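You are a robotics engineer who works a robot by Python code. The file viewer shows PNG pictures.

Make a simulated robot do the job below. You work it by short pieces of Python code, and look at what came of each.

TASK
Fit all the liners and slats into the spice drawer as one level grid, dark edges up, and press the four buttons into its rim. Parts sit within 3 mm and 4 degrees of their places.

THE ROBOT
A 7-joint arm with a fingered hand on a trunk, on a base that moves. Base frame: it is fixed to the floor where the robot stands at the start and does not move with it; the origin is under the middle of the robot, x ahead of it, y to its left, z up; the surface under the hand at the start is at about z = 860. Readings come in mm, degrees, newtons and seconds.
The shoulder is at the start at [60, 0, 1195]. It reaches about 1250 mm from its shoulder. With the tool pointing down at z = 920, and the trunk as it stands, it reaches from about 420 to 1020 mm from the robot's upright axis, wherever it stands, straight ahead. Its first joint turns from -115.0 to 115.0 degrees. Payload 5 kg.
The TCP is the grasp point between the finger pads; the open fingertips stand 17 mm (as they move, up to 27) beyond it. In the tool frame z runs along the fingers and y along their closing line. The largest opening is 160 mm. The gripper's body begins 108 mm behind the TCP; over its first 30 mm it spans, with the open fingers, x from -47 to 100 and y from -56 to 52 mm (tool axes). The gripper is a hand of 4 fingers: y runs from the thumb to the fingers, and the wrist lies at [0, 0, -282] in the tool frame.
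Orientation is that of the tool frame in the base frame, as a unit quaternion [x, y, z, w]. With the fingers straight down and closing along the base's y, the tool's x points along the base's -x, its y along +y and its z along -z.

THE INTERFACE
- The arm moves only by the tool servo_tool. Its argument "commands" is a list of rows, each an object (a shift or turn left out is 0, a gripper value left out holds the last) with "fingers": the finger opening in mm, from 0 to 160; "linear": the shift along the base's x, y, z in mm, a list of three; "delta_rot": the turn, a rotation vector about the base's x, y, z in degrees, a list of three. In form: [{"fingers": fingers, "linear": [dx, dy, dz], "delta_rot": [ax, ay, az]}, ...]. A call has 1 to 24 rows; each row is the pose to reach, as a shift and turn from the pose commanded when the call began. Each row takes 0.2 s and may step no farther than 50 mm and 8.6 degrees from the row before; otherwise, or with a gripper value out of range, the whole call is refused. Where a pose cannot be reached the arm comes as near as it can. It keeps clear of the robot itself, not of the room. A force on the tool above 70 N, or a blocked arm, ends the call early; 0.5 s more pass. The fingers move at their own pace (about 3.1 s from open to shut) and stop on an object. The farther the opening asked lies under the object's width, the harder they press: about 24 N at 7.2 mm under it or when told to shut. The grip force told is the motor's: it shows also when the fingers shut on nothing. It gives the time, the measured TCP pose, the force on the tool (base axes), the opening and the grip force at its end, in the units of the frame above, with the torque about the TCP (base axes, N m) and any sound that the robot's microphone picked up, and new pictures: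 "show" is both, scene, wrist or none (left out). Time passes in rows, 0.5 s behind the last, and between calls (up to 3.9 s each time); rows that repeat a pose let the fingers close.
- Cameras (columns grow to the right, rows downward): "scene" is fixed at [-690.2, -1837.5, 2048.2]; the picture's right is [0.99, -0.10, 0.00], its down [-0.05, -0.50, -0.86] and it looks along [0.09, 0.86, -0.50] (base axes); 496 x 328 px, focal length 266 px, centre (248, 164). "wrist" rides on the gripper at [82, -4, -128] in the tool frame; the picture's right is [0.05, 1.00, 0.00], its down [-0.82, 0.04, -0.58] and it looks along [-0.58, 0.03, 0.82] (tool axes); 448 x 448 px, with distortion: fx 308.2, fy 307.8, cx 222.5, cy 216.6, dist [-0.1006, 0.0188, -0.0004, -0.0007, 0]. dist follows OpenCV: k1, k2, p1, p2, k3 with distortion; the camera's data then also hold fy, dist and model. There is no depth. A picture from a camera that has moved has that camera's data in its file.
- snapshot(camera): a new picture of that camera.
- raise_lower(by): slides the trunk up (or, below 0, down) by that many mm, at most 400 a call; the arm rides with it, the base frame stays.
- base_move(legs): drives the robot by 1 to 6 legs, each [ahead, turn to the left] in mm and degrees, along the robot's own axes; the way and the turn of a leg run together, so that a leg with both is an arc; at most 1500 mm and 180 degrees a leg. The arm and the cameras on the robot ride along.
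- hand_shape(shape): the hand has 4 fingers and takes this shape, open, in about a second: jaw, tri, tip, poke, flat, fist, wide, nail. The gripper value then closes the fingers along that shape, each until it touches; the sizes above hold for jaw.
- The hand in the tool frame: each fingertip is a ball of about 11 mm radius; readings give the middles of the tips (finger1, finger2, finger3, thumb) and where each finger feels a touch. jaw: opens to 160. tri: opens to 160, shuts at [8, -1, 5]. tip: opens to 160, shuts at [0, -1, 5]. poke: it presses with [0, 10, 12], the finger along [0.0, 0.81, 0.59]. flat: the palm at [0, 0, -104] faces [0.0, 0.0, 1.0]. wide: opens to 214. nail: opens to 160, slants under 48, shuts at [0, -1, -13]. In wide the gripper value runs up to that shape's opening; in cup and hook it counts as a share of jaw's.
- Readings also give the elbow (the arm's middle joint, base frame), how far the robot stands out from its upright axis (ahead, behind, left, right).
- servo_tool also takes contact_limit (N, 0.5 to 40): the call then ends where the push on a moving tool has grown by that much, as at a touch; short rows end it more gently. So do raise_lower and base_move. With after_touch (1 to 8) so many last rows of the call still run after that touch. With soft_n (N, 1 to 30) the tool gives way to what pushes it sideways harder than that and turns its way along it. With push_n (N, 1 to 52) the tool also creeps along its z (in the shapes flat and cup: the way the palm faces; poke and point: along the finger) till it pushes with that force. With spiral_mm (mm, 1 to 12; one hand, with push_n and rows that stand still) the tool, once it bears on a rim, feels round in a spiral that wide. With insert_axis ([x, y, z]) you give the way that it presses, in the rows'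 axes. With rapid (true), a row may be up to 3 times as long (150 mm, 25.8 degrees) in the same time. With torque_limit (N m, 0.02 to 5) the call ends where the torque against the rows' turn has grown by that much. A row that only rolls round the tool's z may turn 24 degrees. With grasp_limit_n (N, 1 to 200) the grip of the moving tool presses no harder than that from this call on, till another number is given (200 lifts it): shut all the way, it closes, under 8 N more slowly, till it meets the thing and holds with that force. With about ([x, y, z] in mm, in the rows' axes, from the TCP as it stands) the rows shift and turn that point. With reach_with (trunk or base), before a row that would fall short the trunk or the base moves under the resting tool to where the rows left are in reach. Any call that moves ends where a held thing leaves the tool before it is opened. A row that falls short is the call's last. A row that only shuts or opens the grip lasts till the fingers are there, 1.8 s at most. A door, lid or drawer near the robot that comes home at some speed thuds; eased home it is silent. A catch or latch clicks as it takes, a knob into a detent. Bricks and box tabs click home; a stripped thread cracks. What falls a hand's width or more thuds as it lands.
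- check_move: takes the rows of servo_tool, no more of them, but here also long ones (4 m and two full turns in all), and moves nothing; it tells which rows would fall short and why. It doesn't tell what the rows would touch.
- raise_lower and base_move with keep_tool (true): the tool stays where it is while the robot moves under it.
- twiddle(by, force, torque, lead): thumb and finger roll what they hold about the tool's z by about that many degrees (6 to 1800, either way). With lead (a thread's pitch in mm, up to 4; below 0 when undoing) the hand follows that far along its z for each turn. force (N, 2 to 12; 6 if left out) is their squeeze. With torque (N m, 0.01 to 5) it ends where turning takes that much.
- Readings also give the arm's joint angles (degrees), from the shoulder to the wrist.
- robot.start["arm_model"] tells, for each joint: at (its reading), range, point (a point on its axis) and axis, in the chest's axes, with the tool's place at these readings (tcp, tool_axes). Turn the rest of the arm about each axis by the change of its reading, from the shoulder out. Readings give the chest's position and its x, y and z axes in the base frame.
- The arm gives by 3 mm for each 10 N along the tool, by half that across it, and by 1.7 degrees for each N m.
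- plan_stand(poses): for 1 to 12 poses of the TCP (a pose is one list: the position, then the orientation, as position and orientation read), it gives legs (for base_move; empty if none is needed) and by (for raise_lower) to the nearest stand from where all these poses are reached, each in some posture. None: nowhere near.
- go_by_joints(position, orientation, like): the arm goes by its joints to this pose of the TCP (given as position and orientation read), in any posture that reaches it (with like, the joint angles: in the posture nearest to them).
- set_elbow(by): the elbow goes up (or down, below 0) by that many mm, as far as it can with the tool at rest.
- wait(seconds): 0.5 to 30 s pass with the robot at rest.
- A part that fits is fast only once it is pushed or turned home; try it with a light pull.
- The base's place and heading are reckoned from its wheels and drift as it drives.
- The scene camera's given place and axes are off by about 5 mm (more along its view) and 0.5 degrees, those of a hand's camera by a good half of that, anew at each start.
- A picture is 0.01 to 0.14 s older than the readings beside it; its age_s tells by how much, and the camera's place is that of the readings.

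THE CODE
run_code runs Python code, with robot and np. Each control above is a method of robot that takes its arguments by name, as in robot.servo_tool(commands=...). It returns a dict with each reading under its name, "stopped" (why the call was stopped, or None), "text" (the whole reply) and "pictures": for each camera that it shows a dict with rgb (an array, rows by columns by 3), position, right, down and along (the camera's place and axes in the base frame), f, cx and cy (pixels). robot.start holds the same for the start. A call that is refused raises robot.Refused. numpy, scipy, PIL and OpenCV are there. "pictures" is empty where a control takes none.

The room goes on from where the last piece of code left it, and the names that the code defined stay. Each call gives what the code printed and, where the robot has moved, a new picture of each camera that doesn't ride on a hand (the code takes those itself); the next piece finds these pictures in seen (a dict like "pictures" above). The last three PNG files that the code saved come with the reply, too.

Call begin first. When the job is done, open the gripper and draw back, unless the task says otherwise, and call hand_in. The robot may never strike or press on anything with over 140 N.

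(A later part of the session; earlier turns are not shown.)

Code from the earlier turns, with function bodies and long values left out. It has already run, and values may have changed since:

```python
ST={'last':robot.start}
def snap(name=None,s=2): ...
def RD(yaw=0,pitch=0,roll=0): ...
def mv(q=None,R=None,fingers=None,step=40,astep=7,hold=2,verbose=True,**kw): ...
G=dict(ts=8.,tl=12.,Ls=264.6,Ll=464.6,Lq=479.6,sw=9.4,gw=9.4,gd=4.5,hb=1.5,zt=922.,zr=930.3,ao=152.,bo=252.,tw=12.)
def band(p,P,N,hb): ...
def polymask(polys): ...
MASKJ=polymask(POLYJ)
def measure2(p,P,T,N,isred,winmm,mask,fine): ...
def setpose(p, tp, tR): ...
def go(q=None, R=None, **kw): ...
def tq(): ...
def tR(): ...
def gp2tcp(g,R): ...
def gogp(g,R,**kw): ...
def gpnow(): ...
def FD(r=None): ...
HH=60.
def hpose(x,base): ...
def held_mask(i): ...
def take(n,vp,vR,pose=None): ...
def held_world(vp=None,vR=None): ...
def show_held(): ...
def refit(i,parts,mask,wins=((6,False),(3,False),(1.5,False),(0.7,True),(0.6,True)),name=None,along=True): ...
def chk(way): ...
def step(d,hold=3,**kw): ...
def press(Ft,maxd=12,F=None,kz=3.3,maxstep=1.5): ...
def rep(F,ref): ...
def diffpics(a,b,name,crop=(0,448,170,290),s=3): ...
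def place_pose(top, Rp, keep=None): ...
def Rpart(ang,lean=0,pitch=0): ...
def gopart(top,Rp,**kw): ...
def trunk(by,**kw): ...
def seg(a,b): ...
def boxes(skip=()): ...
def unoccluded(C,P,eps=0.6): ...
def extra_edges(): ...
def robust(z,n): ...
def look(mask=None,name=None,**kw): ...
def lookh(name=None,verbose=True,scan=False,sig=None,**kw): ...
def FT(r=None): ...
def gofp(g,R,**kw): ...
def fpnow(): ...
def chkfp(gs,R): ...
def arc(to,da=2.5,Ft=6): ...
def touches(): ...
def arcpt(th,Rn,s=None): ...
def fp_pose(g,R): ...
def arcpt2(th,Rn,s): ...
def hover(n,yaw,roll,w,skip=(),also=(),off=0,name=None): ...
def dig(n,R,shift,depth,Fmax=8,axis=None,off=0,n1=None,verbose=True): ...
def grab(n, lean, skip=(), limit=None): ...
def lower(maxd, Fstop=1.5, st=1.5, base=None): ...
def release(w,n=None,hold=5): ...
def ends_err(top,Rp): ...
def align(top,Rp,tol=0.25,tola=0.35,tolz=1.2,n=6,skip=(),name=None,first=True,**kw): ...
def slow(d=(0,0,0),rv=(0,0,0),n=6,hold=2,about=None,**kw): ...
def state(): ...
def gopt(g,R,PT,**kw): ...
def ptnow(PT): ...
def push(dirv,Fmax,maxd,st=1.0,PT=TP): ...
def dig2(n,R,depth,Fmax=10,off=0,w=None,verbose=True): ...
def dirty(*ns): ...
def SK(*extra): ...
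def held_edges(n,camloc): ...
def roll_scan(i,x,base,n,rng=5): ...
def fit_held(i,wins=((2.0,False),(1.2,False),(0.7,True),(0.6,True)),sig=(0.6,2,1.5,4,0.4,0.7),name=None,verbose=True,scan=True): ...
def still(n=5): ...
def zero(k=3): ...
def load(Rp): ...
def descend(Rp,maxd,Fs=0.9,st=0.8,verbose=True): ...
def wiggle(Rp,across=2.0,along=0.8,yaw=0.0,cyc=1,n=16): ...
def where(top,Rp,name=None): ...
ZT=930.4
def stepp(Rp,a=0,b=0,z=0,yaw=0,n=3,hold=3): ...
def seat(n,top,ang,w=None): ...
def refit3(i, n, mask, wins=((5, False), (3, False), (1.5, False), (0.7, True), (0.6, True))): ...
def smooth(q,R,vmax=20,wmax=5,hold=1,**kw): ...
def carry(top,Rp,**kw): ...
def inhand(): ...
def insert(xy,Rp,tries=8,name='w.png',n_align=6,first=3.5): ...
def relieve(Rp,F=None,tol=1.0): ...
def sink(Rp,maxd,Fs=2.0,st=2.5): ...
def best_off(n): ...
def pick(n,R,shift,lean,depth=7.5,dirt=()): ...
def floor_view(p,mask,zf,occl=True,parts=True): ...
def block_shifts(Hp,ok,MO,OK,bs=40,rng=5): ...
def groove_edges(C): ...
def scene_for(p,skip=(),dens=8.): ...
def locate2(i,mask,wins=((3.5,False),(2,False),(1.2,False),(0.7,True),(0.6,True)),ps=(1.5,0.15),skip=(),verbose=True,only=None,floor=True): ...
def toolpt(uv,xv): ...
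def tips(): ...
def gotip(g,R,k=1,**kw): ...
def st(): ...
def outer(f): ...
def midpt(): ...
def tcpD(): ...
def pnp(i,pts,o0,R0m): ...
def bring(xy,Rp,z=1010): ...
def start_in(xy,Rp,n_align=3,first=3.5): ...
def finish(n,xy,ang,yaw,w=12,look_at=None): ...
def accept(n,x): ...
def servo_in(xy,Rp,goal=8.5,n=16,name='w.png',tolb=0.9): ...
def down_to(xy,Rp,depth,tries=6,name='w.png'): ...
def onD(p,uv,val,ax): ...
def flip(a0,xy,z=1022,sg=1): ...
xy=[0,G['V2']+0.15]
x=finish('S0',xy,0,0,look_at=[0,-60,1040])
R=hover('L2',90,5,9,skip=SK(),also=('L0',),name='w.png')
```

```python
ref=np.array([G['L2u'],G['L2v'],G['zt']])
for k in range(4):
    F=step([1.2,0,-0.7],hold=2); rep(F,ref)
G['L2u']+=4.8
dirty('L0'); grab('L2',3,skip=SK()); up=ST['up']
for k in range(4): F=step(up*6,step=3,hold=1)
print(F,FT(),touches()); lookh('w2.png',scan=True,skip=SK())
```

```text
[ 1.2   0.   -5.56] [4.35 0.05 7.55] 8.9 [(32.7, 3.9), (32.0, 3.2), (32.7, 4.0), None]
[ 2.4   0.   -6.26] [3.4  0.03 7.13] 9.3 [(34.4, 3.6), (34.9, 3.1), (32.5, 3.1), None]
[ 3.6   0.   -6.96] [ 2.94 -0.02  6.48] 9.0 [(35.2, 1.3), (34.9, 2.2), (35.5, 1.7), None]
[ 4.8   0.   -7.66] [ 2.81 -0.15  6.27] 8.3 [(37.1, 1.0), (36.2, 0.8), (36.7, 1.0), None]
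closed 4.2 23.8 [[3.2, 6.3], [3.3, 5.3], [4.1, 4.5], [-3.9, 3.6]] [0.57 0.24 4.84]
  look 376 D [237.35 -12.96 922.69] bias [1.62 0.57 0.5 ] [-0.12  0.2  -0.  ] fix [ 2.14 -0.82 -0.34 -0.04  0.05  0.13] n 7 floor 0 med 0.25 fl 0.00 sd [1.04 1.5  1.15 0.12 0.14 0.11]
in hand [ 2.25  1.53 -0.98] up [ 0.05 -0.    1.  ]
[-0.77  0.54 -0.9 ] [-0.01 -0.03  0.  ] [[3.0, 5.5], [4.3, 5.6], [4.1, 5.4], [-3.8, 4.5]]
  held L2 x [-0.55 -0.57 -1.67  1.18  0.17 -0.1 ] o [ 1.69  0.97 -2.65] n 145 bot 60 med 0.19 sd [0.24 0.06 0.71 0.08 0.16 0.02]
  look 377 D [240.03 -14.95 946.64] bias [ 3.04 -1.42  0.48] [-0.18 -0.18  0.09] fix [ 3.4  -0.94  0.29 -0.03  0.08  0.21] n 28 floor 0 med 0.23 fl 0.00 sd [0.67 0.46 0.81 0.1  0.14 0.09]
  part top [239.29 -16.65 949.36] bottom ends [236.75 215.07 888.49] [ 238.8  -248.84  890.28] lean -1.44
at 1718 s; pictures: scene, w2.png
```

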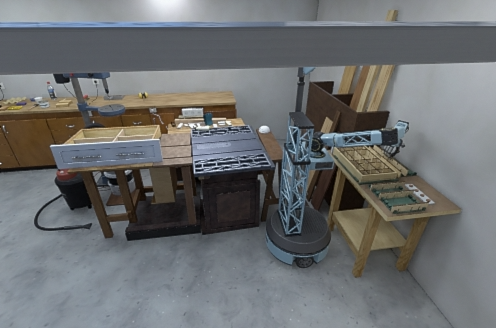

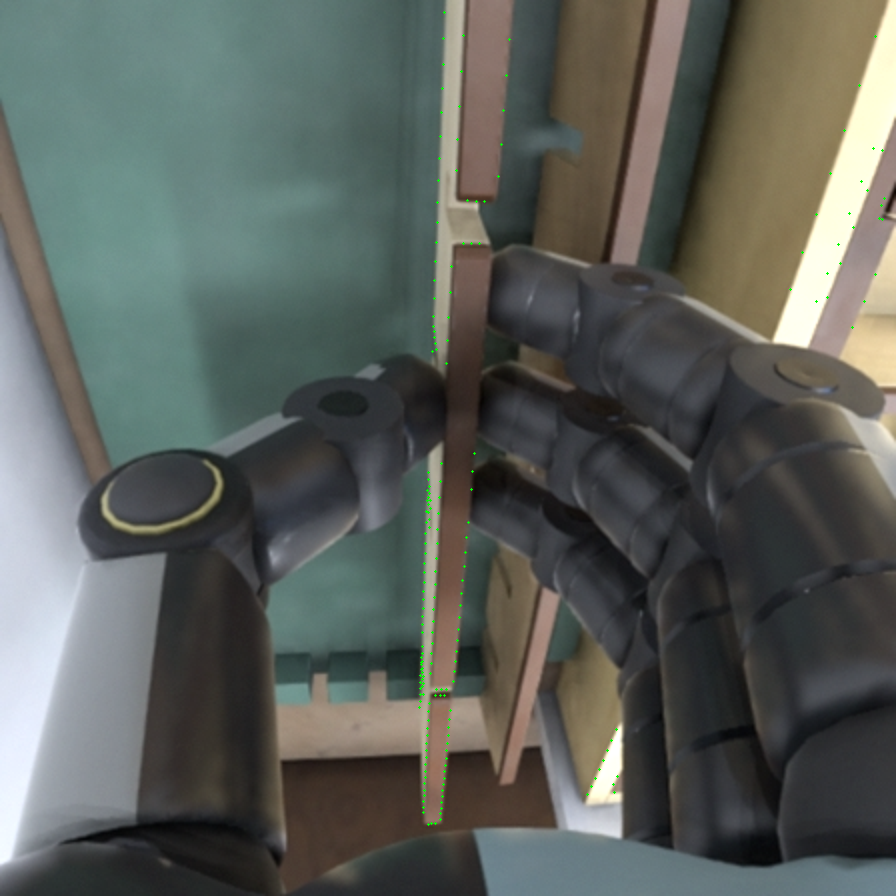

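```python
xy=[G['A3']-0.05,0.0]; Rp=Rpart(90)
print(chk([place_pose([236,-16,1022],Rpart(270)),place_pose([60,0,1022],Rpart(270)),place_pose([60,0,1022],Rpart(180)),place_pose([60,0,1022],Rpart(90))]).split('\nfinger')[0])
flip(270,[60,0],sg=-1); ST['fix']=np.zeros(6)
lookh('w.png',skip=SK(),wins=((8,False),(3.5,False),(2,False),(1.2,False),(0.7,True),(0.6,True)))
```

```text
would fall short: row 4 (row 4: joint 6, 7 at its end (1 is at the shoulder); short by 1.0 mm and 115.0 degrees; another posture of the arm reaches the last pose; with reach_with the robot looks for a place from which the rows are in reach)
  in hand [ 1.35  1.25 -1.19] [ 2.81 -0.02 -0.15] w 4.0 23.7 [46.9, 25.4, 63.1, 124.5, -33.5, 45.3, 34.8]
  held L2 x [-1.11 -0.25  0.41  2.83 -0.26 -0.14] o [ 1.14  1.29 -0.57] n 157 bot 60 med 0.13 sd [0.2  0.05 0.54 0.07 0.19 0.02]
  look 379 D [  56.27    0.44 1017.53] bias [ 0.13  0.72 -1.29] [-0.19  0.3  -0.1 ] fix [ 2.18  2.29 -0.04 -0.08  0.11 -0.01] n 322 floor 5 med 0.27 fl 0.67 sd [0.3  0.17 0.15 0.04 0.06 0.03]
  part top [  57.54    1.58 1018.17] bottom ends [  54.62 -230.83  959.97] [ 55.98 233.08 956.45] lean 2.13
at 1734 s; pictures: scene, w.png
```

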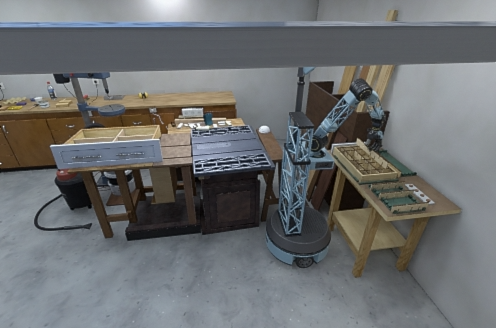

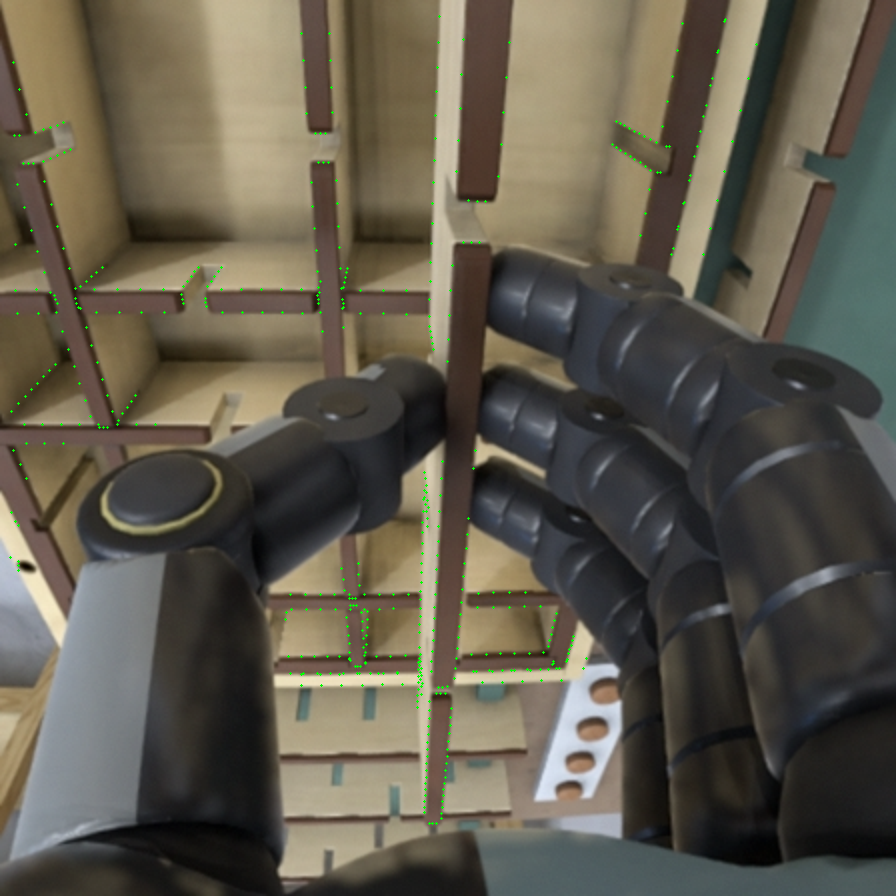

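```python
bring(xy,Rp); ok=start_in(xy,Rp,first=4.5); print(ok)
if ok: ok=down_to(xy,Rp,37); print(ok)
```

```text
held L2 x [-1.19 -0.22  0.61  2.87 -0.38 -0.13] o [ 1.06  1.31 -0.38] n 153 bot 57 med 0.13 sd [0.19 0.05 0.49 0.07 0.14 0.02]
  look 380 D [  70.54   -1.18 1009.4 ] bias [ 0.    0.67 -1.2 ] [ 0.02  0.21 -0.28] fix [ 2.66  1.67 -0.33 -0.14  0.16  0.08] n 300 floor 5 med 0.27 fl 0.52 sd [0.33 0.17 0.16 0.04 0.08 0.02]
  part top [  71.82   -0.13 1009.9 ] bottom ends [  71.14 -232.    949.56] [ 72.62 231.92 950.24] lean -0.05
  align 0 along -0.65 across [-1.81  0.88] z [ 2.31 -2.2 ] lean 0.03 hx [-1.32 -0.2   0.96  2.9  -0.52 -0.12]
  align 1 along -0.30 across [ 0.94 -0.31] z [-0.37 -0.92] lean 0.04 hx [-1.32 -0.22  0.96  2.87 -0.52 -0.14]
  align 2 along -0.37 across [ 0.68 -0.57] z [0.47 0.24] lean 0.03 hx [-1.32 -0.22  0.93  2.86 -0.51 -0.14]
  zero [-0.04  0.01 -1.33] [-0.02 -0.02  0.02]
  down 5.5 free F [-0.03  0.05  0.11] T [-0.   -0.04 -0.02]
  at along 0.02 across [ 0.47 -0.08] z [-0.39 -0.91] lean -0.19 hx [-1.27 -0.36  0.93  2.57 -0.51 -0.22]
    F [ 0.01  0.03 -0.17] T [ 0.05 -0.02 -0.02]
  at along -0.46 across [-1.21 -0.16] z [-1.81 -1.13] lean -0.28 hx [-1.29 -0.37  1.01  2.56 -0.55 -0.18]
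    F [ 0.17 -0.2  -0.21] T [ 0.02 -0.05 -0.03]
  at along -0.08 across [-0.14  0.81] z [-3.18 -2.78] lean -0.37 hx [-1.31 -0.37  1.1   2.58 -0.6  -0.17]
    F [-0.07 -0.46 -0.4 ] T [ 0.04 -0.02 -0.05]
  at along 0.71 across [-0.47 -1.21] z [-4.46 -3.93] lean -0.03 hx [-1.31 -0.34  1.09  2.78 -0.6  -0.02]
    F [-0.01  0.1  -0.11] T [-0.   -0.01  0.01]
  at along 0.02 across [-0.5   0.37] z [-5.67 -4.86] lean -0.30 hx [-1.3  -0.36  1.08  2.58 -0.57 -0.17]
    F [ 0.02 -0.31 -0.21] T [ 0.06  0.   -0.02]
  at along 0.03 across [-0.41  0.03] z [-8.05 -7.21] lean -0.29 hx [-1.28 -0.37  1.    2.64 -0.54 -0.13]
  IN [ 0.02 -0.31 -0.21] [ 0.06  0.   -0.02]
True
  sank 17.0 [ 0.25 -0.25 -0.22] [ 0.02 -0.06 -0.06] [[2.6, 5.7], [3.2, 6.2], [3.8, 5.3], [-4.9, 5.0]]
  at along 0.07 across [-0.22  0.07] z [-23.85 -21.87] lean -0.82 hx [-1.15 -0.47  0.59  2.03 -0.43 -0.11]
  sank 14.137633791059159 [-0.97 -0.18  0.97] [ 0.04 -0.08 -0.08] [[3.8, 6.6], [3.0, 4.6], [4.1, 4.9], [-4.8, 3.9]]
  at along 0.16 across [-0.65  0.29] z [-39.88 -33.39] lean -0.04 hx [-1.21 -0.39  0.58  2.64 -0.03 -0.14]
True
at 1770 s; pictures: scene, w.png
```

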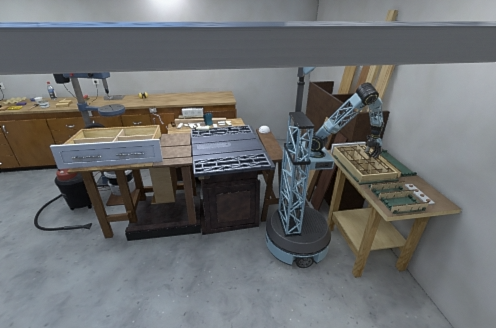

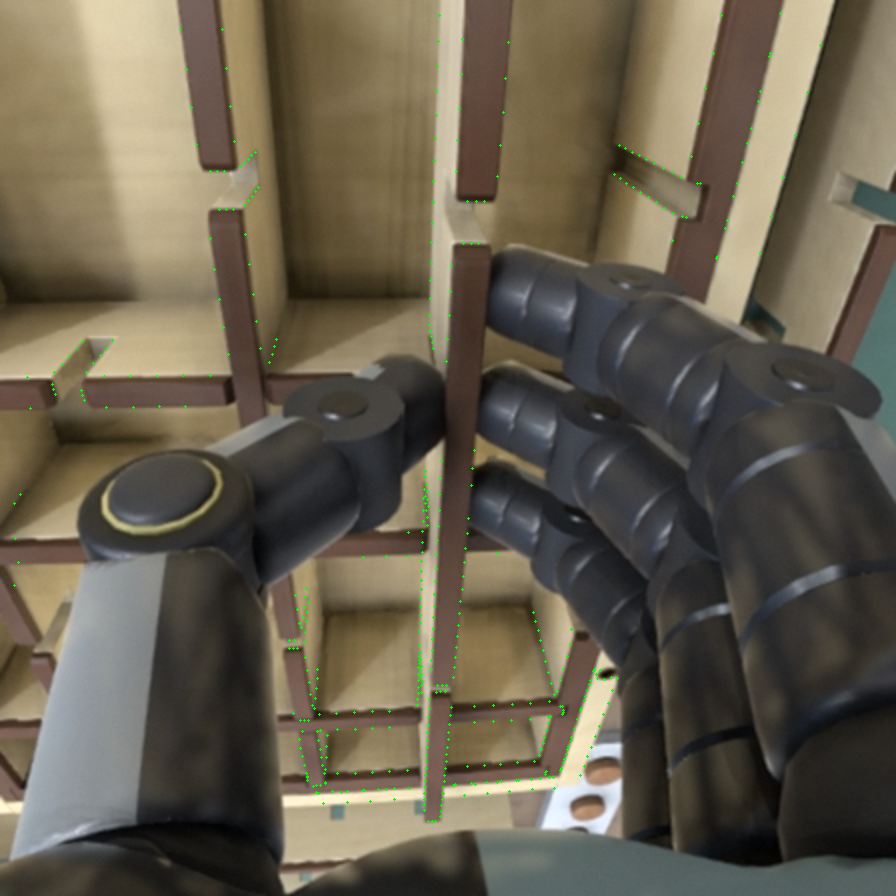

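```python
t0=np.array([xy[0],xy[1],ZT+HH]); wiggle(Rp,0.8,0.6,yaw=0.1); e=where(t0,Rp)
x=finish('L2',xy,90,-90,look_at=[30,10,1050])
```

```text
wiggle 0.8 0.6 0.1 F [-0.14 -0.37 -0.04] T [-0.04 -0.   -0.07]
  at along -0.26 across [-0.46  0.14] z [-37.8  -36.63] lean -0.53 hx [-1.05 -0.45  0.33  2.24 -0.19 -0.18]
released 11.8 [ 0.16  0.15 -0.22] []
  look 394 D [  30.54    9.98 1049.01] bias [ 0.81 -0.07 -2.01] [-0.07  0.51 -0.2 ] fix [ 2.02  1.07 -0.64 -0.1   0.21  0.  ] n 733 floor 16 med 0.25 fl 0.29 sd [0.27 0.16 0.13 0.03 0.05 0.02]
  seat L2 along -0.51 across -0.58 yaw -0.03 dz -1.85 pitch -0.06 n 158 sd [0.43 0.31 0.11 1.63 0.54]
at 1781 s; pictures: scene, w2.png, w.png
```

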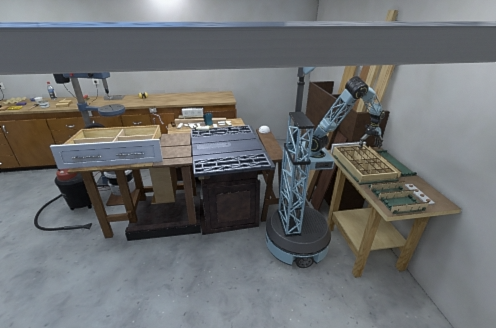

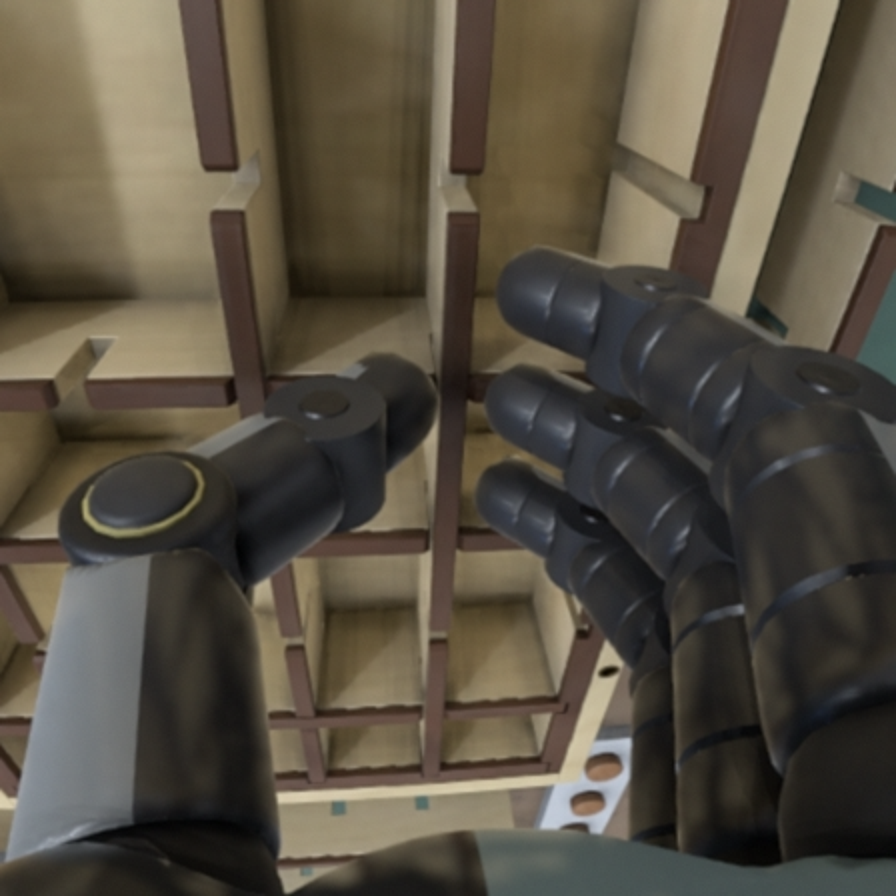

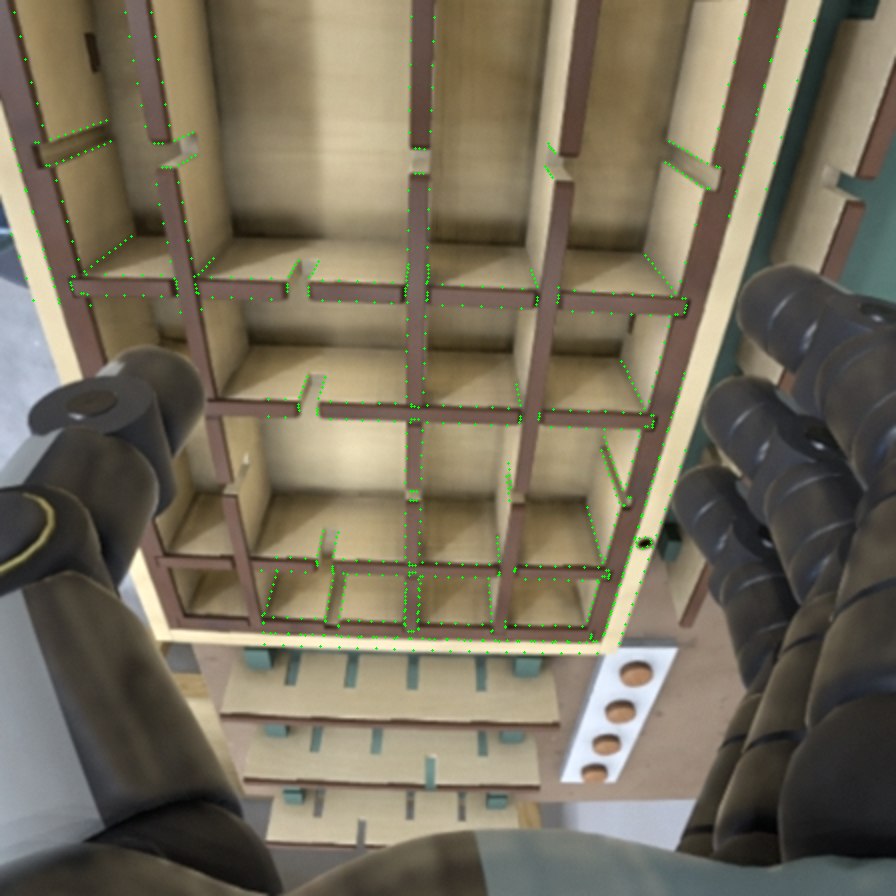

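```python
accept('L2',x)
mv(fingers=9,hold=1,verbose=False)
R=RD(-180,0,5)
smooth([10,-250,1040],R,vmax=35,wmax=8); smooth([0,-605,1015],R,vmax=35)
ST['fix']=np.array([1.1,-0.4,-0.25,-0.06,0.03,0.04]); G['S8v']=-611.5
R=hover('S8',-180,5,9,skip=SK(),name='w.png'); x=refit3(ST['pic'],'S8',MASKJ); print(best_off('S8'))
```

```text
look 395 D [  -0.89 -609.55 1000.96] bias [0.01 0.95 0.2 ] [-0.01  0.12  0.2 ] fix [ 1.1  -0.4  -0.25 -0.06  0.03  0.04] n 0 floor 0 med nan fl 0.00 sd [1.5  1.5  1.5  0.15 0.15 0.15]
  look 396 D [  -0.1  -611.53  947.5 ] bias [ 0.02 -0.02 -1.05] [0.19 0.13 0.04] fix [ 1.1  -0.4  -0.25 -0.06  0.03  0.04] n 0 floor 0 med nan fl 0.00 sd [1.5  1.5  1.5  0.15 0.15 0.15]
  refit S8 [   0.11 -612.93  923.81] ang -0.01 n 72 med 0.14
[68.4, 42.9, 30.5, 91.9, -31.1, 50.0, 61.8] [219.7, -333.1, 1480.2] [655.0, 310.0, 350.0, 624.0]
  seat S8 along 1.39 across 0.22 yaw 0.02 dz 1.89 pitch -0.26 n 88 sd [0.69 0.12 0.04 1.01 0.29]
(np.float64(8.0), 7)
at 1798 s; pictures: scene, w.png
```

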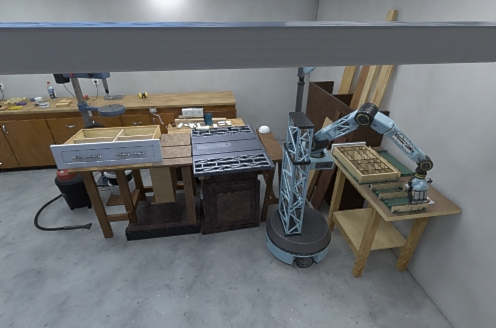

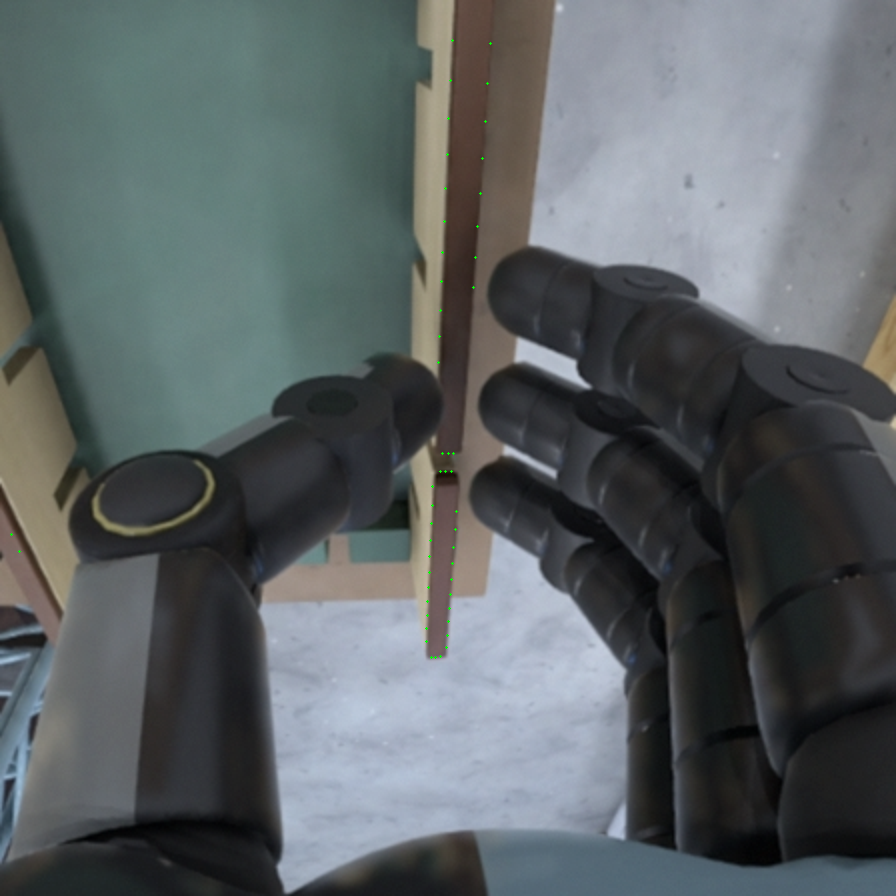

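```python
pick('S8',R,[0,4.5,0],0.5,depth=6.8)
o,Rm=hpose(ST['hx'],ST['hbase']); print('depth',5-o[2])
if 5-o[2]>4:
    Rp=Rpart(0); xy=[0,G['V5']+0.1]
    bring(xy,Rp); ok=start_in(xy,Rp); print(ok)
    if ok: o,Rm=hpose(ST['hx'],ST['hbase']); ok=down_to(xy,Rp,43-(5-o[2])); print(ok)
```

```text
[-0.    4.5  -6.55] [-0.4   0.16  0.22] 8.8 [None, None, None, None]
closed 3.8 23.7 [[3.0, 4.6], [3.3, 5.3], [3.6, 4.7], [-4.6, 5.3]] [-0.   -0.06  0.34]
  look 397 D [   8.97 -608.59  922.81] bias [ 0.88 -1.11 -0.44] [ 0.02  0.23 -0.02] fix [ 1.1  -0.4  -0.25 -0.06  0.03  0.04] n 0 floor 0 med nan fl 0.00 sd [1.5  1.5  1.5  0.15 0.15 0.15]
in hand [-8.86  1.78 -0.83] up [0.   0.01 1.  ]
[ 0.15 -1.01 -1.  ] [[3.4, 4.8], [3.9, 4.8], [4.6, 4.7], [-4.5, 5.6]]
  held S8 x [ 0.8  -0.37 -0.76  1.74 -0.3  -0.24] o [-8.05  1.41 -1.59] n 116 bot 52 med 0.15 sd [0.15 0.04 0.27 0.08 0.15 0.03]
  look 398 D [   7.   -608.34  946.85] bias [-1.09 -1.07 -0.39] [-0.06  0.18 -0.03] fix [ 1.1  -0.4  -0.25 -0.06  0.03  0.04] n 0 floor 0 med nan fl 0.00 sd [1.5  1.5  1.5  0.15 0.15 0.15]
  part top [  -1.05 -609.59  948.57] bottom ends [-133.35 -608.82  889.2 ] [ 130.68 -607.91  887.97] lean 1.17
depth 6.586360747359867
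  held S8 x [ 0.94 -0.43 -0.49  1.53 -0.15 -0.52] o [-7.92  1.35 -1.32] n 110 bot 48 med 0.16 sd [0.27 0.05 0.34 0.09 0.15 0.03]
  look 399 D [  10.42  115.05 1008.57] bias [ 1.26  0.71 -0.12] [-0.02  0.15  0.16] fix [ 2.9   0.54  0.07 -0.11  0.06  0.03] n 296 floor 8 med 0.31 fl 0.58 sd [0.19 0.31 0.16 0.07 0.05 0.03]
  part top [   2.49  113.86 1010.  ] bottom ends [-129.37  112.58  949.66] [134.66 114.78 950.33] lean -0.18
  align 0 along 0.77 across [0.72 0.37] z [-0.84  0.13] lean -0.17 hx [ 0.7  -0.42 -0.27  1.48 -0.13 -0.51]
  zero [ 0.03  0.06 -0.88] [0.   0.02 0.02]
  down 4.5 free F [ 0.47 -0.11 -0.36] T [-0.02 -0.   -0.03]
  at along 0.55 across [ 0.08 -0.23] z [-2.1  -0.75] lean -0.10 hx [ 0.82 -0.43 -0.44  1.5  -0.08 -0.52]
    F [-0.17  0.1  -0.17] T [-0.   -0.01 -0.03]
  at along 0.64 across [-0.75 -0.95] z [-4.25 -2.74] lean -0.08 hx [ 0.9  -0.44 -0.53  1.5  -0.05 -0.52]
    F [-0.21 -0.3   0.48] T [-0.   -0.01  0.  ]
  at along -0.48 across [-0.17  0.45] z [-4.64 -3.58] lean -0.22 hx [ 0.58 -0.38 -0.14  1.37 -0.18 -0.68]
    F [ 0.04 -0.23 -0.04] T [-0.01 -0.05 -0.01]
  at along -0.59 across [-0.19  0.47] z [-5.95 -5.53] lean -0.22 hx [ 0.27 -0.35  0.22  1.37 -0.27 -0.68]
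    F [ 0.02 -0.27 -0.02] T [ 0.02 -0.05  0.02]
  at along -0.58 across [-0.07 -0.07] z [-7.5  -6.95] lean -0.42 hx [ 0.13 -0.39  0.38  1.15 -0.28 -0.61]
    F [-0.51 -0.68  0.38] T [ 0.01 -0.07 -0.02]
  at along 0.03 across [-0.09  0.02] z [-8.99 -7.86] lean -0.44 hx [ 0.58 -0.43 -0.14  1.12 -0.15 -0.61]
  IN [-0.51 -0.68  0.38] [ 0.01 -0.07 -0.02]
True
  sank 17.0 [-0.56 -0.16  0.52] [ 0.02 -0.01  0.03] [[3.4, 4.5], [2.8, 4.6], [4.0, 4.8], [-5.5, 5.0]]
  at along 0.91 across [-0.39 -0.92] z [-25.2  -24.98] lean -0.93 hx [ 0.86 -0.56 -0.52  0.58 -0.36 -0.5 ]
  sank 11.938263691147355 [-0.23 -0.63  1.39] [-0.04  0.05  0.07] [[2.7, 5.0], [2.8, 5.9], [4.2, 5.3], [-5.1, 4.4]]
  at along 0.82 across [-2.58 -3.06] z [-35.28 -36.45] lean -3.21 hx [ 0.68 -0.59 -0.91 -2.25 -0.48 -0.88]
  sink blocked at 1.1636158184702907 [-0.66  0.56  4.01] [ 0.11 -0.03  0.02] [[3.2, 5.5], [4.1, 4.5], [4.2, 4.8], [-5.7, 6.9]]
  at along 0.28 across [-2.14 -3.62] z [-36.16 -37.05] lean -2.30 hx [ 0.22 -0.41 -0.39 -1.5  -0.55 -0.78]
  stop: tips near the grid
True
at 1874 s; pictures: scene, w2.png, w.png
```

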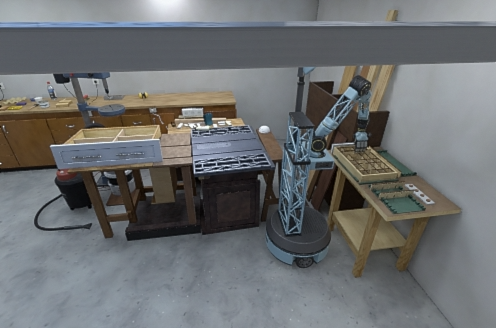

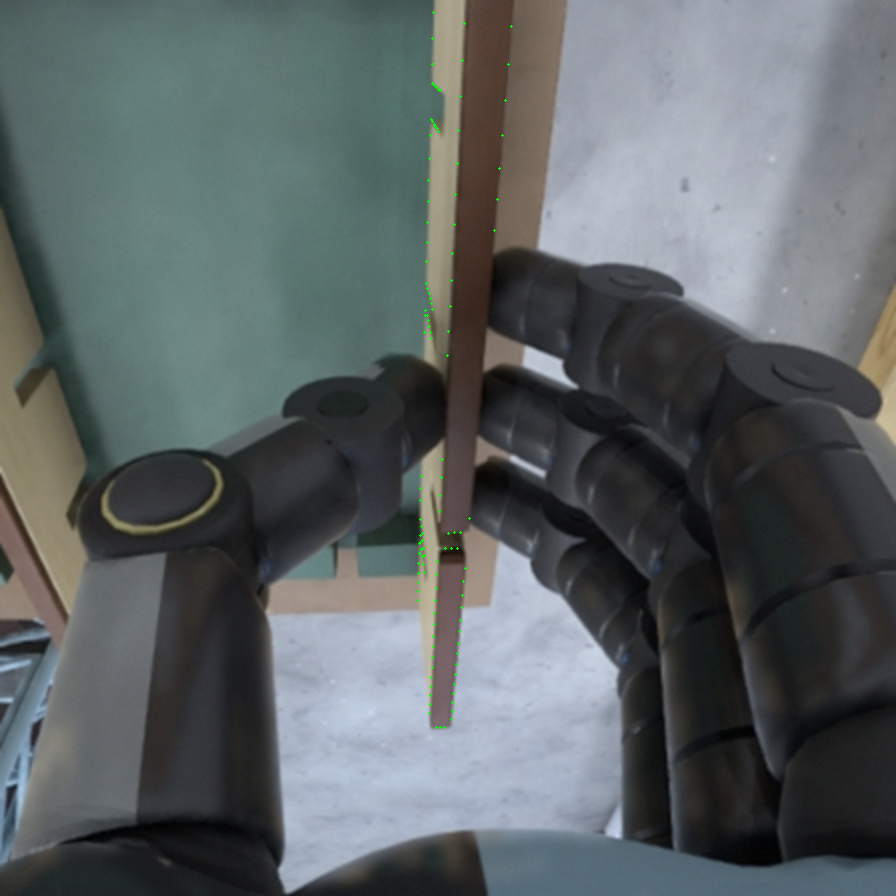

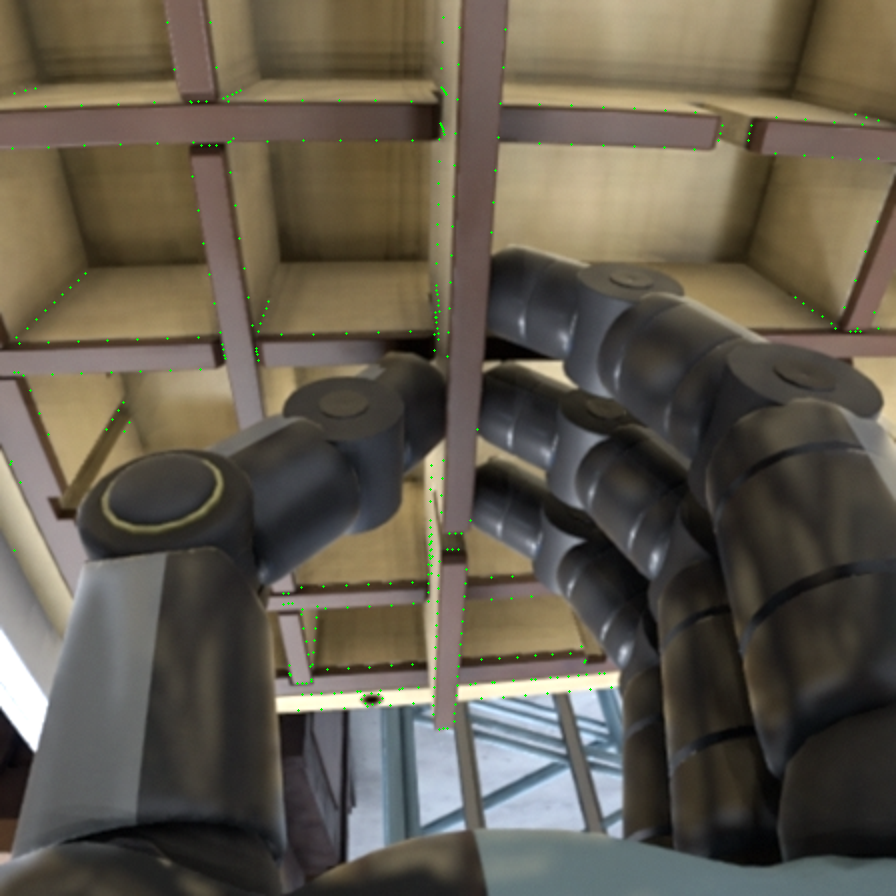

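```python
x=finish('S8',xy,0,-180,look_at=[10,90,1045])
```

```text
released 11.8 [-0.1  -0.37  1.14] [None, None, None, [-20.3, 19.3]]
  look 411 D [   9.28   90.9  1041.96] bias [ 1.48  1.13 -1.78] [ 0.04  0.24 -0.15] fix [ 2.36  0.    0.4  -0.09  0.14 -0.08] n 582 floor 16 med 0.29 fl 0.36 sd [0.21 0.3  0.14 0.06 0.05 0.02]
  seat S8 along 0.34 across -0.21 yaw -0.01 dz -0.83 pitch -0.25 n 100 sd [0.8  0.11 0.05 1.76 0.5 ]
at 1880 s; pictures: scene, w2.png, w.png
```

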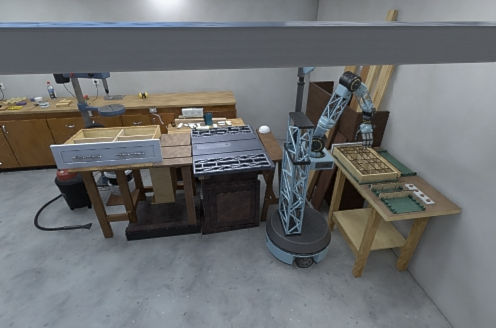

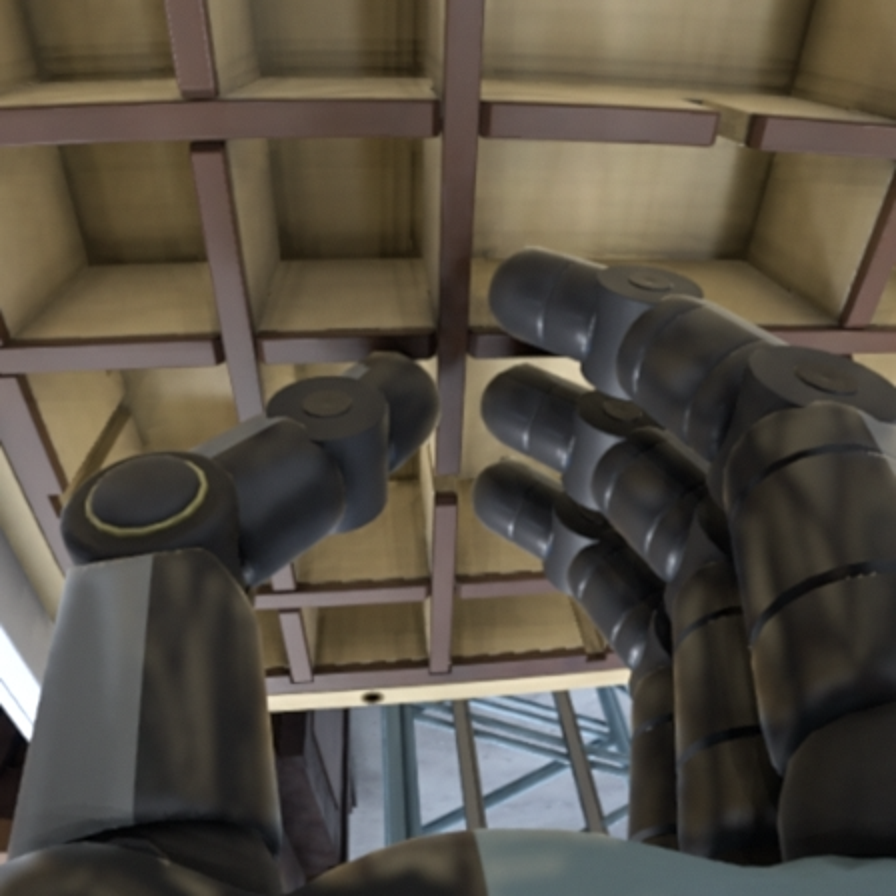

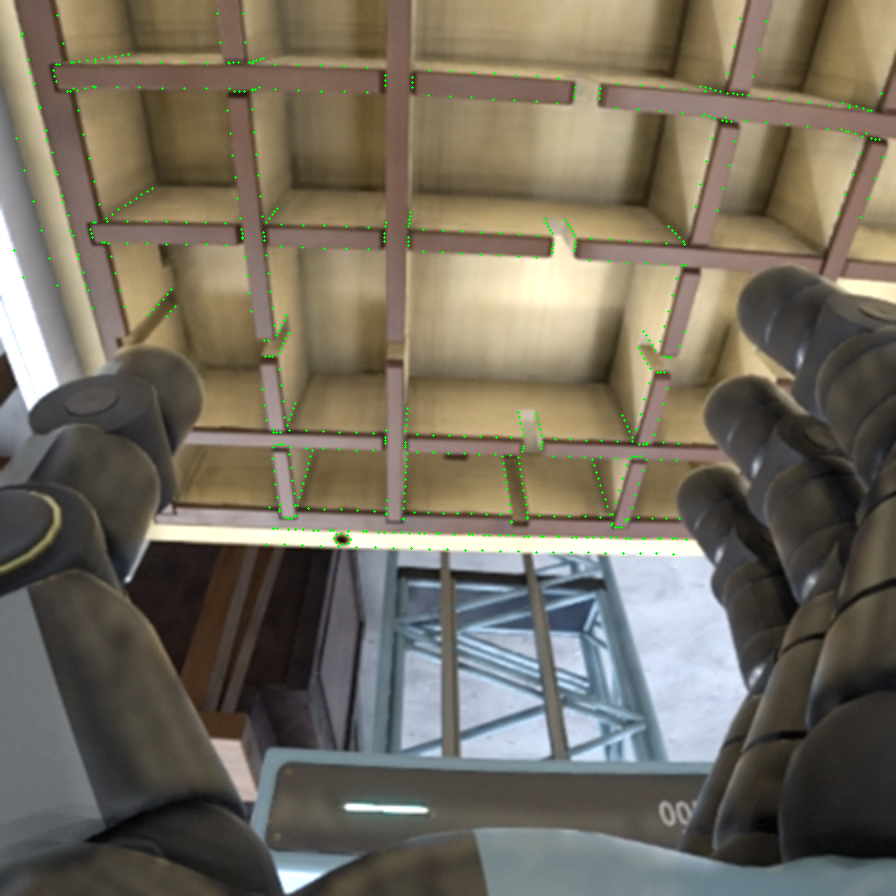

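```python
accept('S8',x)
mv(fingers=9,hold=1,verbose=False)
R=RD(-180,0,5)
smooth([0,-464,1020],R,vmax=35)
ST['fix']=np.array([1.1,-0.4,-0.25,-0.06,0.03,0.04]); G['S4v']=-468
R=hover('S4',-180,5,9,skip=SK(),name='w.png'); x=refit3(ST['pic'],'S4',MASKJ); print(best_off('S4'))
```

```text
look 412 D [   0.43 -467.22  999.31] bias [ 1.88  0.97 -1.22] [ 0.41  0.23 -0.06] fix [ 1.1  -0.4  -0.25 -0.06  0.03  0.04] n 0 floor 0 med nan fl 0.00 sd [1.5  1.5  1.5  0.15 0.15 0.15]
  look 413 D [  -2.63 -466.24  949.43] bias [-0.79  1.8  -0.53] [0.34 0.44 0.08] fix [ 1.1  -0.4  -0.25 -0.06  0.03  0.04] n 0 floor 0 med nan fl 0.00 sd [1.5  1.5  1.5  0.15 0.15 0.15]
  refit S4 [  -0.7  -468.31  923.81] ang -179.95 n 69 med 0.13
[64.0, 33.3, 31.7, 109.8, -31.7, 42.2, 73.7] [212.5, -263.9, 1534.8] [645.0, 310.0, 350.0, 480.0]
  seat S4 along -0.81 across -0.28 yaw 0.04 dz 2.28 pitch 0.35 n 84 sd [0.44 0.15 0.06 1.16 0.39]
(np.float64(8.0), 7)
at 1891 s; pictures: scene, w.png
```

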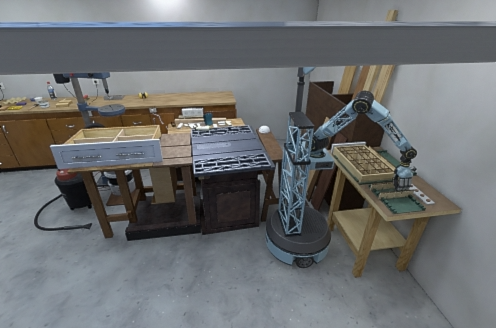

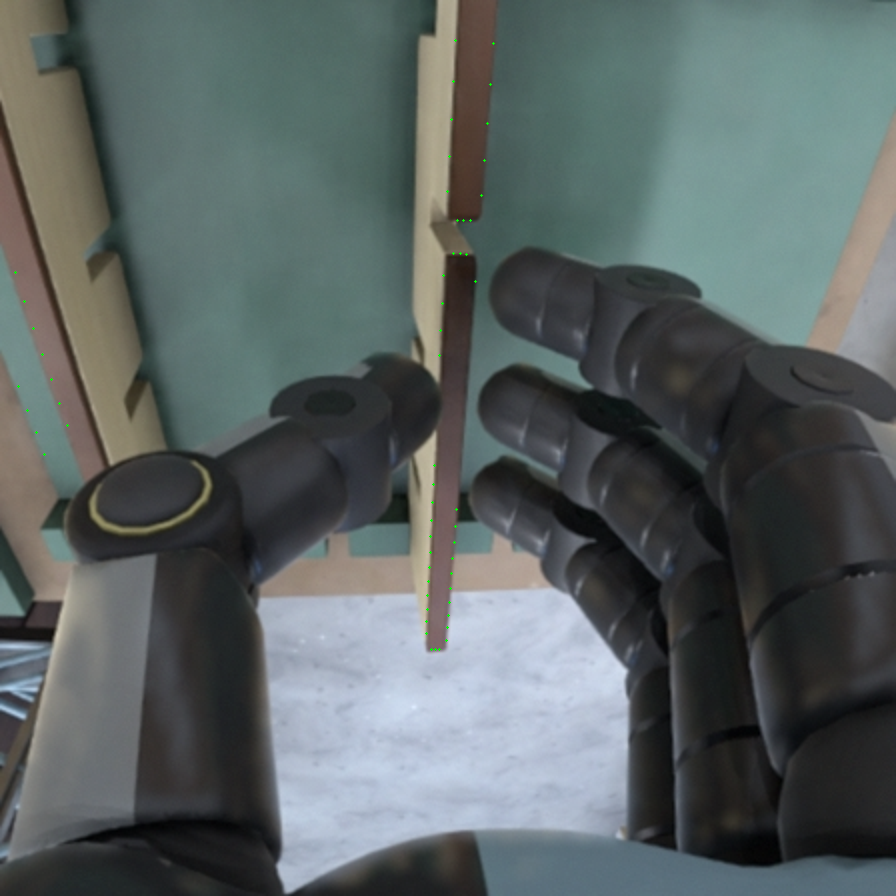

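```python
pick('S4',R,[0,4.3,0],0.5,depth=6.8)
o,Rm=hpose(ST['hx'],ST['hbase']); print('depth',5-o[2])
if 5-o[2]>4:
    Rp=Rpart(0); xy=[0,G['V1']+0.1]
    flip(180,[20,-120]); ST['fix']=np.array([1.5,1,0,-0.25,0.1,0])
    lookh(skip=SK(),wins=((8,False),(3.5,False),(2,False),(1.2,False),(0.7,True),(0.6,True)))
    bring(xy,Rp); ok=start_in(xy,Rp); print(ok)
    if ok: o,Rm=hpose(ST['hx'],ST['hbase']); ok=down_to(xy,Rp,43-(5-o[2])); print(ok)
```

```text
[-0.   4.3 -6.8] [-0.35 -0.    0.06] 10.0 [None, None, None, None]
closed 6.4 24.2 [[3.3, 5.0], [2.6, 4.2], [3.2, 5.3], [-5.1, 4.1]] [ 0.11 -0.11  0.18]
  look 414 D [  -8.83 -465.62  920.46] bias [-0.91 -0.74 -2.01] [0.18 0.01 0.16] fix [ 1.1  -0.4  -0.25 -0.06  0.03  0.04] n 0 floor 0 med nan fl 0.00 sd [1.5  1.5  1.5  0.15 0.15 0.15]
in hand [ 8.14  1.96 -3.12] up [-0.    0.01  1.  ]
[-0.08  0.4   0.  ] [[3.1, 4.5], [3.1, 4.3], [3.2, 5.6], [-5.5, 4.2]]
  held S4 x [ 0.17 -0.39  0.19  3.02 -0.3  -0.12] o [ 8.31  1.57 -2.94] n 93 bot 35 med 0.13 sd [0.11 0.04 0.28 0.08 0.1  0.03]
  look 415 D [  -8.04 -463.69  945.9 ] bias [-0.13  0.98 -0.57] [0.08 0.02 0.08] fix [ 1.1  -0.4  -0.25 -0.06  0.03  0.04] n 0 floor 0 med nan fl 0.00 sd [1.5  1.5  1.5  0.15 0.15 0.15]
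  part top [   0.24 -464.98  949.03] bottom ends [ 131.93 -462.25  888.35] [-132.1  -462.67  889.81] lean -2.41
depth 7.937708318752865
  in hand [ 8.48  1.29 -2.96] [ 2.2  -0.36 -0.12] w 6.8 24.0 [74.8, 48.1, 85.4, 123.6, -47.5, 61.3, -57.1]
  held S4 x [ 0.38 -0.68  0.08  2.18 -0.33 -0.13] o [ 8.52  1.28 -3.04] n 86 bot 27 med 0.14 sd [0.19 0.05 0.49 0.12 0.17 0.04]
  look 417 D [  28.71 -123.02 1018.64] bias [ 0.31 -0.86 -0.71] [-0.21 -0.13 -0.28] fix [ 0.27  1.45  0.7  -0.2   0.12 -0.31] n 259 floor 10 med 0.29 fl 0.48 sd [0.38 0.23 0.15 0.05 0.09 0.03]
  part top [  20.23 -122.08 1021.91] bottom ends [-111.59 -120.66  961.5 ] [ 152.43 -122.35  962.32] lean 0.55
  held S4 x [ 0.12 -0.64  0.71  2.22 -0.56 -0.12] o [ 8.27  1.32 -2.41] n 90 bot 31 med 0.14 sd [0.14 0.05 0.35 0.12 0.12 0.03]
  look 418 D [   9.35 -120.43 1006.46] bias [ 1.18 -0.63 -0.96] [-0.11  0.23  0.21] fix [ 1.02 -0.12  0.53 -0.05  0.19 -0.01] n 279 floor 11 med 0.36 fl 0.65 sd [0.25 0.24 0.15 0.05 0.06 0.03]
  part top [   1.13 -119.47 1009.18] bottom ends [-131.02 -120.48  949.49] [ 133.   -118.34  948.86] lean 0.06
  align 0 along 0.12 across [0.65 0.49] z [0.29 0.72] lean 0.03 hx [ 0.17 -0.65  0.59  2.32 -0.51 -0.1 ]
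  zero [-0.05  0.06 -0.81] [ 0.   -0.01  0.03]
  down 4.5 free F [ 0.01 -0.29  0.1 ] T [-0.03 -0.01 -0.01]
  at along 0.59 across [-0.22 -0.26] z [-0.57  0.31] lean 0.11 hx [ 0.07 -0.62  0.86  2.35 -0.6  -0.1 ]
    F [-0.3   0.2  -0.28] T [-0.02 -0.02 -0.08]
  at along -0.44 across [-0.18 -0.22] z [-2.11 -1.42] lean 0.05 hx [ 0.11 -0.64  0.75  2.35 -0.55 -0.11]
    F [0.04 0.01 0.2 ] T [ 0.04 -0.04 -0.03]
  at along -0.31 across [-0.41 -0.42] z [-3.43 -2.77] lean 0.10 hx [ 0.14 -0.63  0.68  2.37 -0.55 -0.1 ]
    F [-0.17 -0.19 -0.65] T [ 0.   -0.03 -0.03]
  at along -0.23 across [0.01 0.39] z [-4.26 -4.46] lean -0.15 hx [ 0.27 -0.63  0.32  2.58 -0.41 -0.16]
    F [ 0.   -0.2  -0.15] T [ 0.04 -0.01 -0.04]
  at along 0.01 across [0.08 0.19] z [-6.69 -6.4 ] lean 0.24 hx [ 0.2  -0.65  0.51  2.27 -0.48 -0.12]
    F [ 0.02 -0.    0.03] T [0.01 0.01 0.01]
  at along 0.20 across [-0.36 -0.34] z [-8.37 -7.93] lean 0.25 hx [ 0.15 -0.65  0.64  2.32 -0.51 -0.11]
  IN [ 0.02 -0.    0.03] [0.01 0.01 0.01]
True
  sank 17.0 [ 0.36 -0.37  0.38] [ 0.01  0.03 -0.04] [[3.4, 5.8], [3.2, 3.6], [2.7, 4.5], [-5.0, 3.7]]
  at along 0.12 across [0.1  0.64] z [-24.85 -25.36] lean 0.15 hx [ 0.1  -0.6   0.74  2.35 -0.38 -0.18]
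  sank 10.414183688643284 [-0.22 -0.03  0.23] [ 0.   -0.01 -0.04] [[2.7, 4.9], [2.8, 3.8], [3.0, 4.6], [-5.1, 4.7]]
  at along 0.47 across [-0.43  1.02] z [-34.55 -37.03] lean 0.07 hx [ 0.08 -0.61  1.16  2.4   0.12 -0.28]
True
at 1972 s; pictures: scene, w2.png, w.png
```

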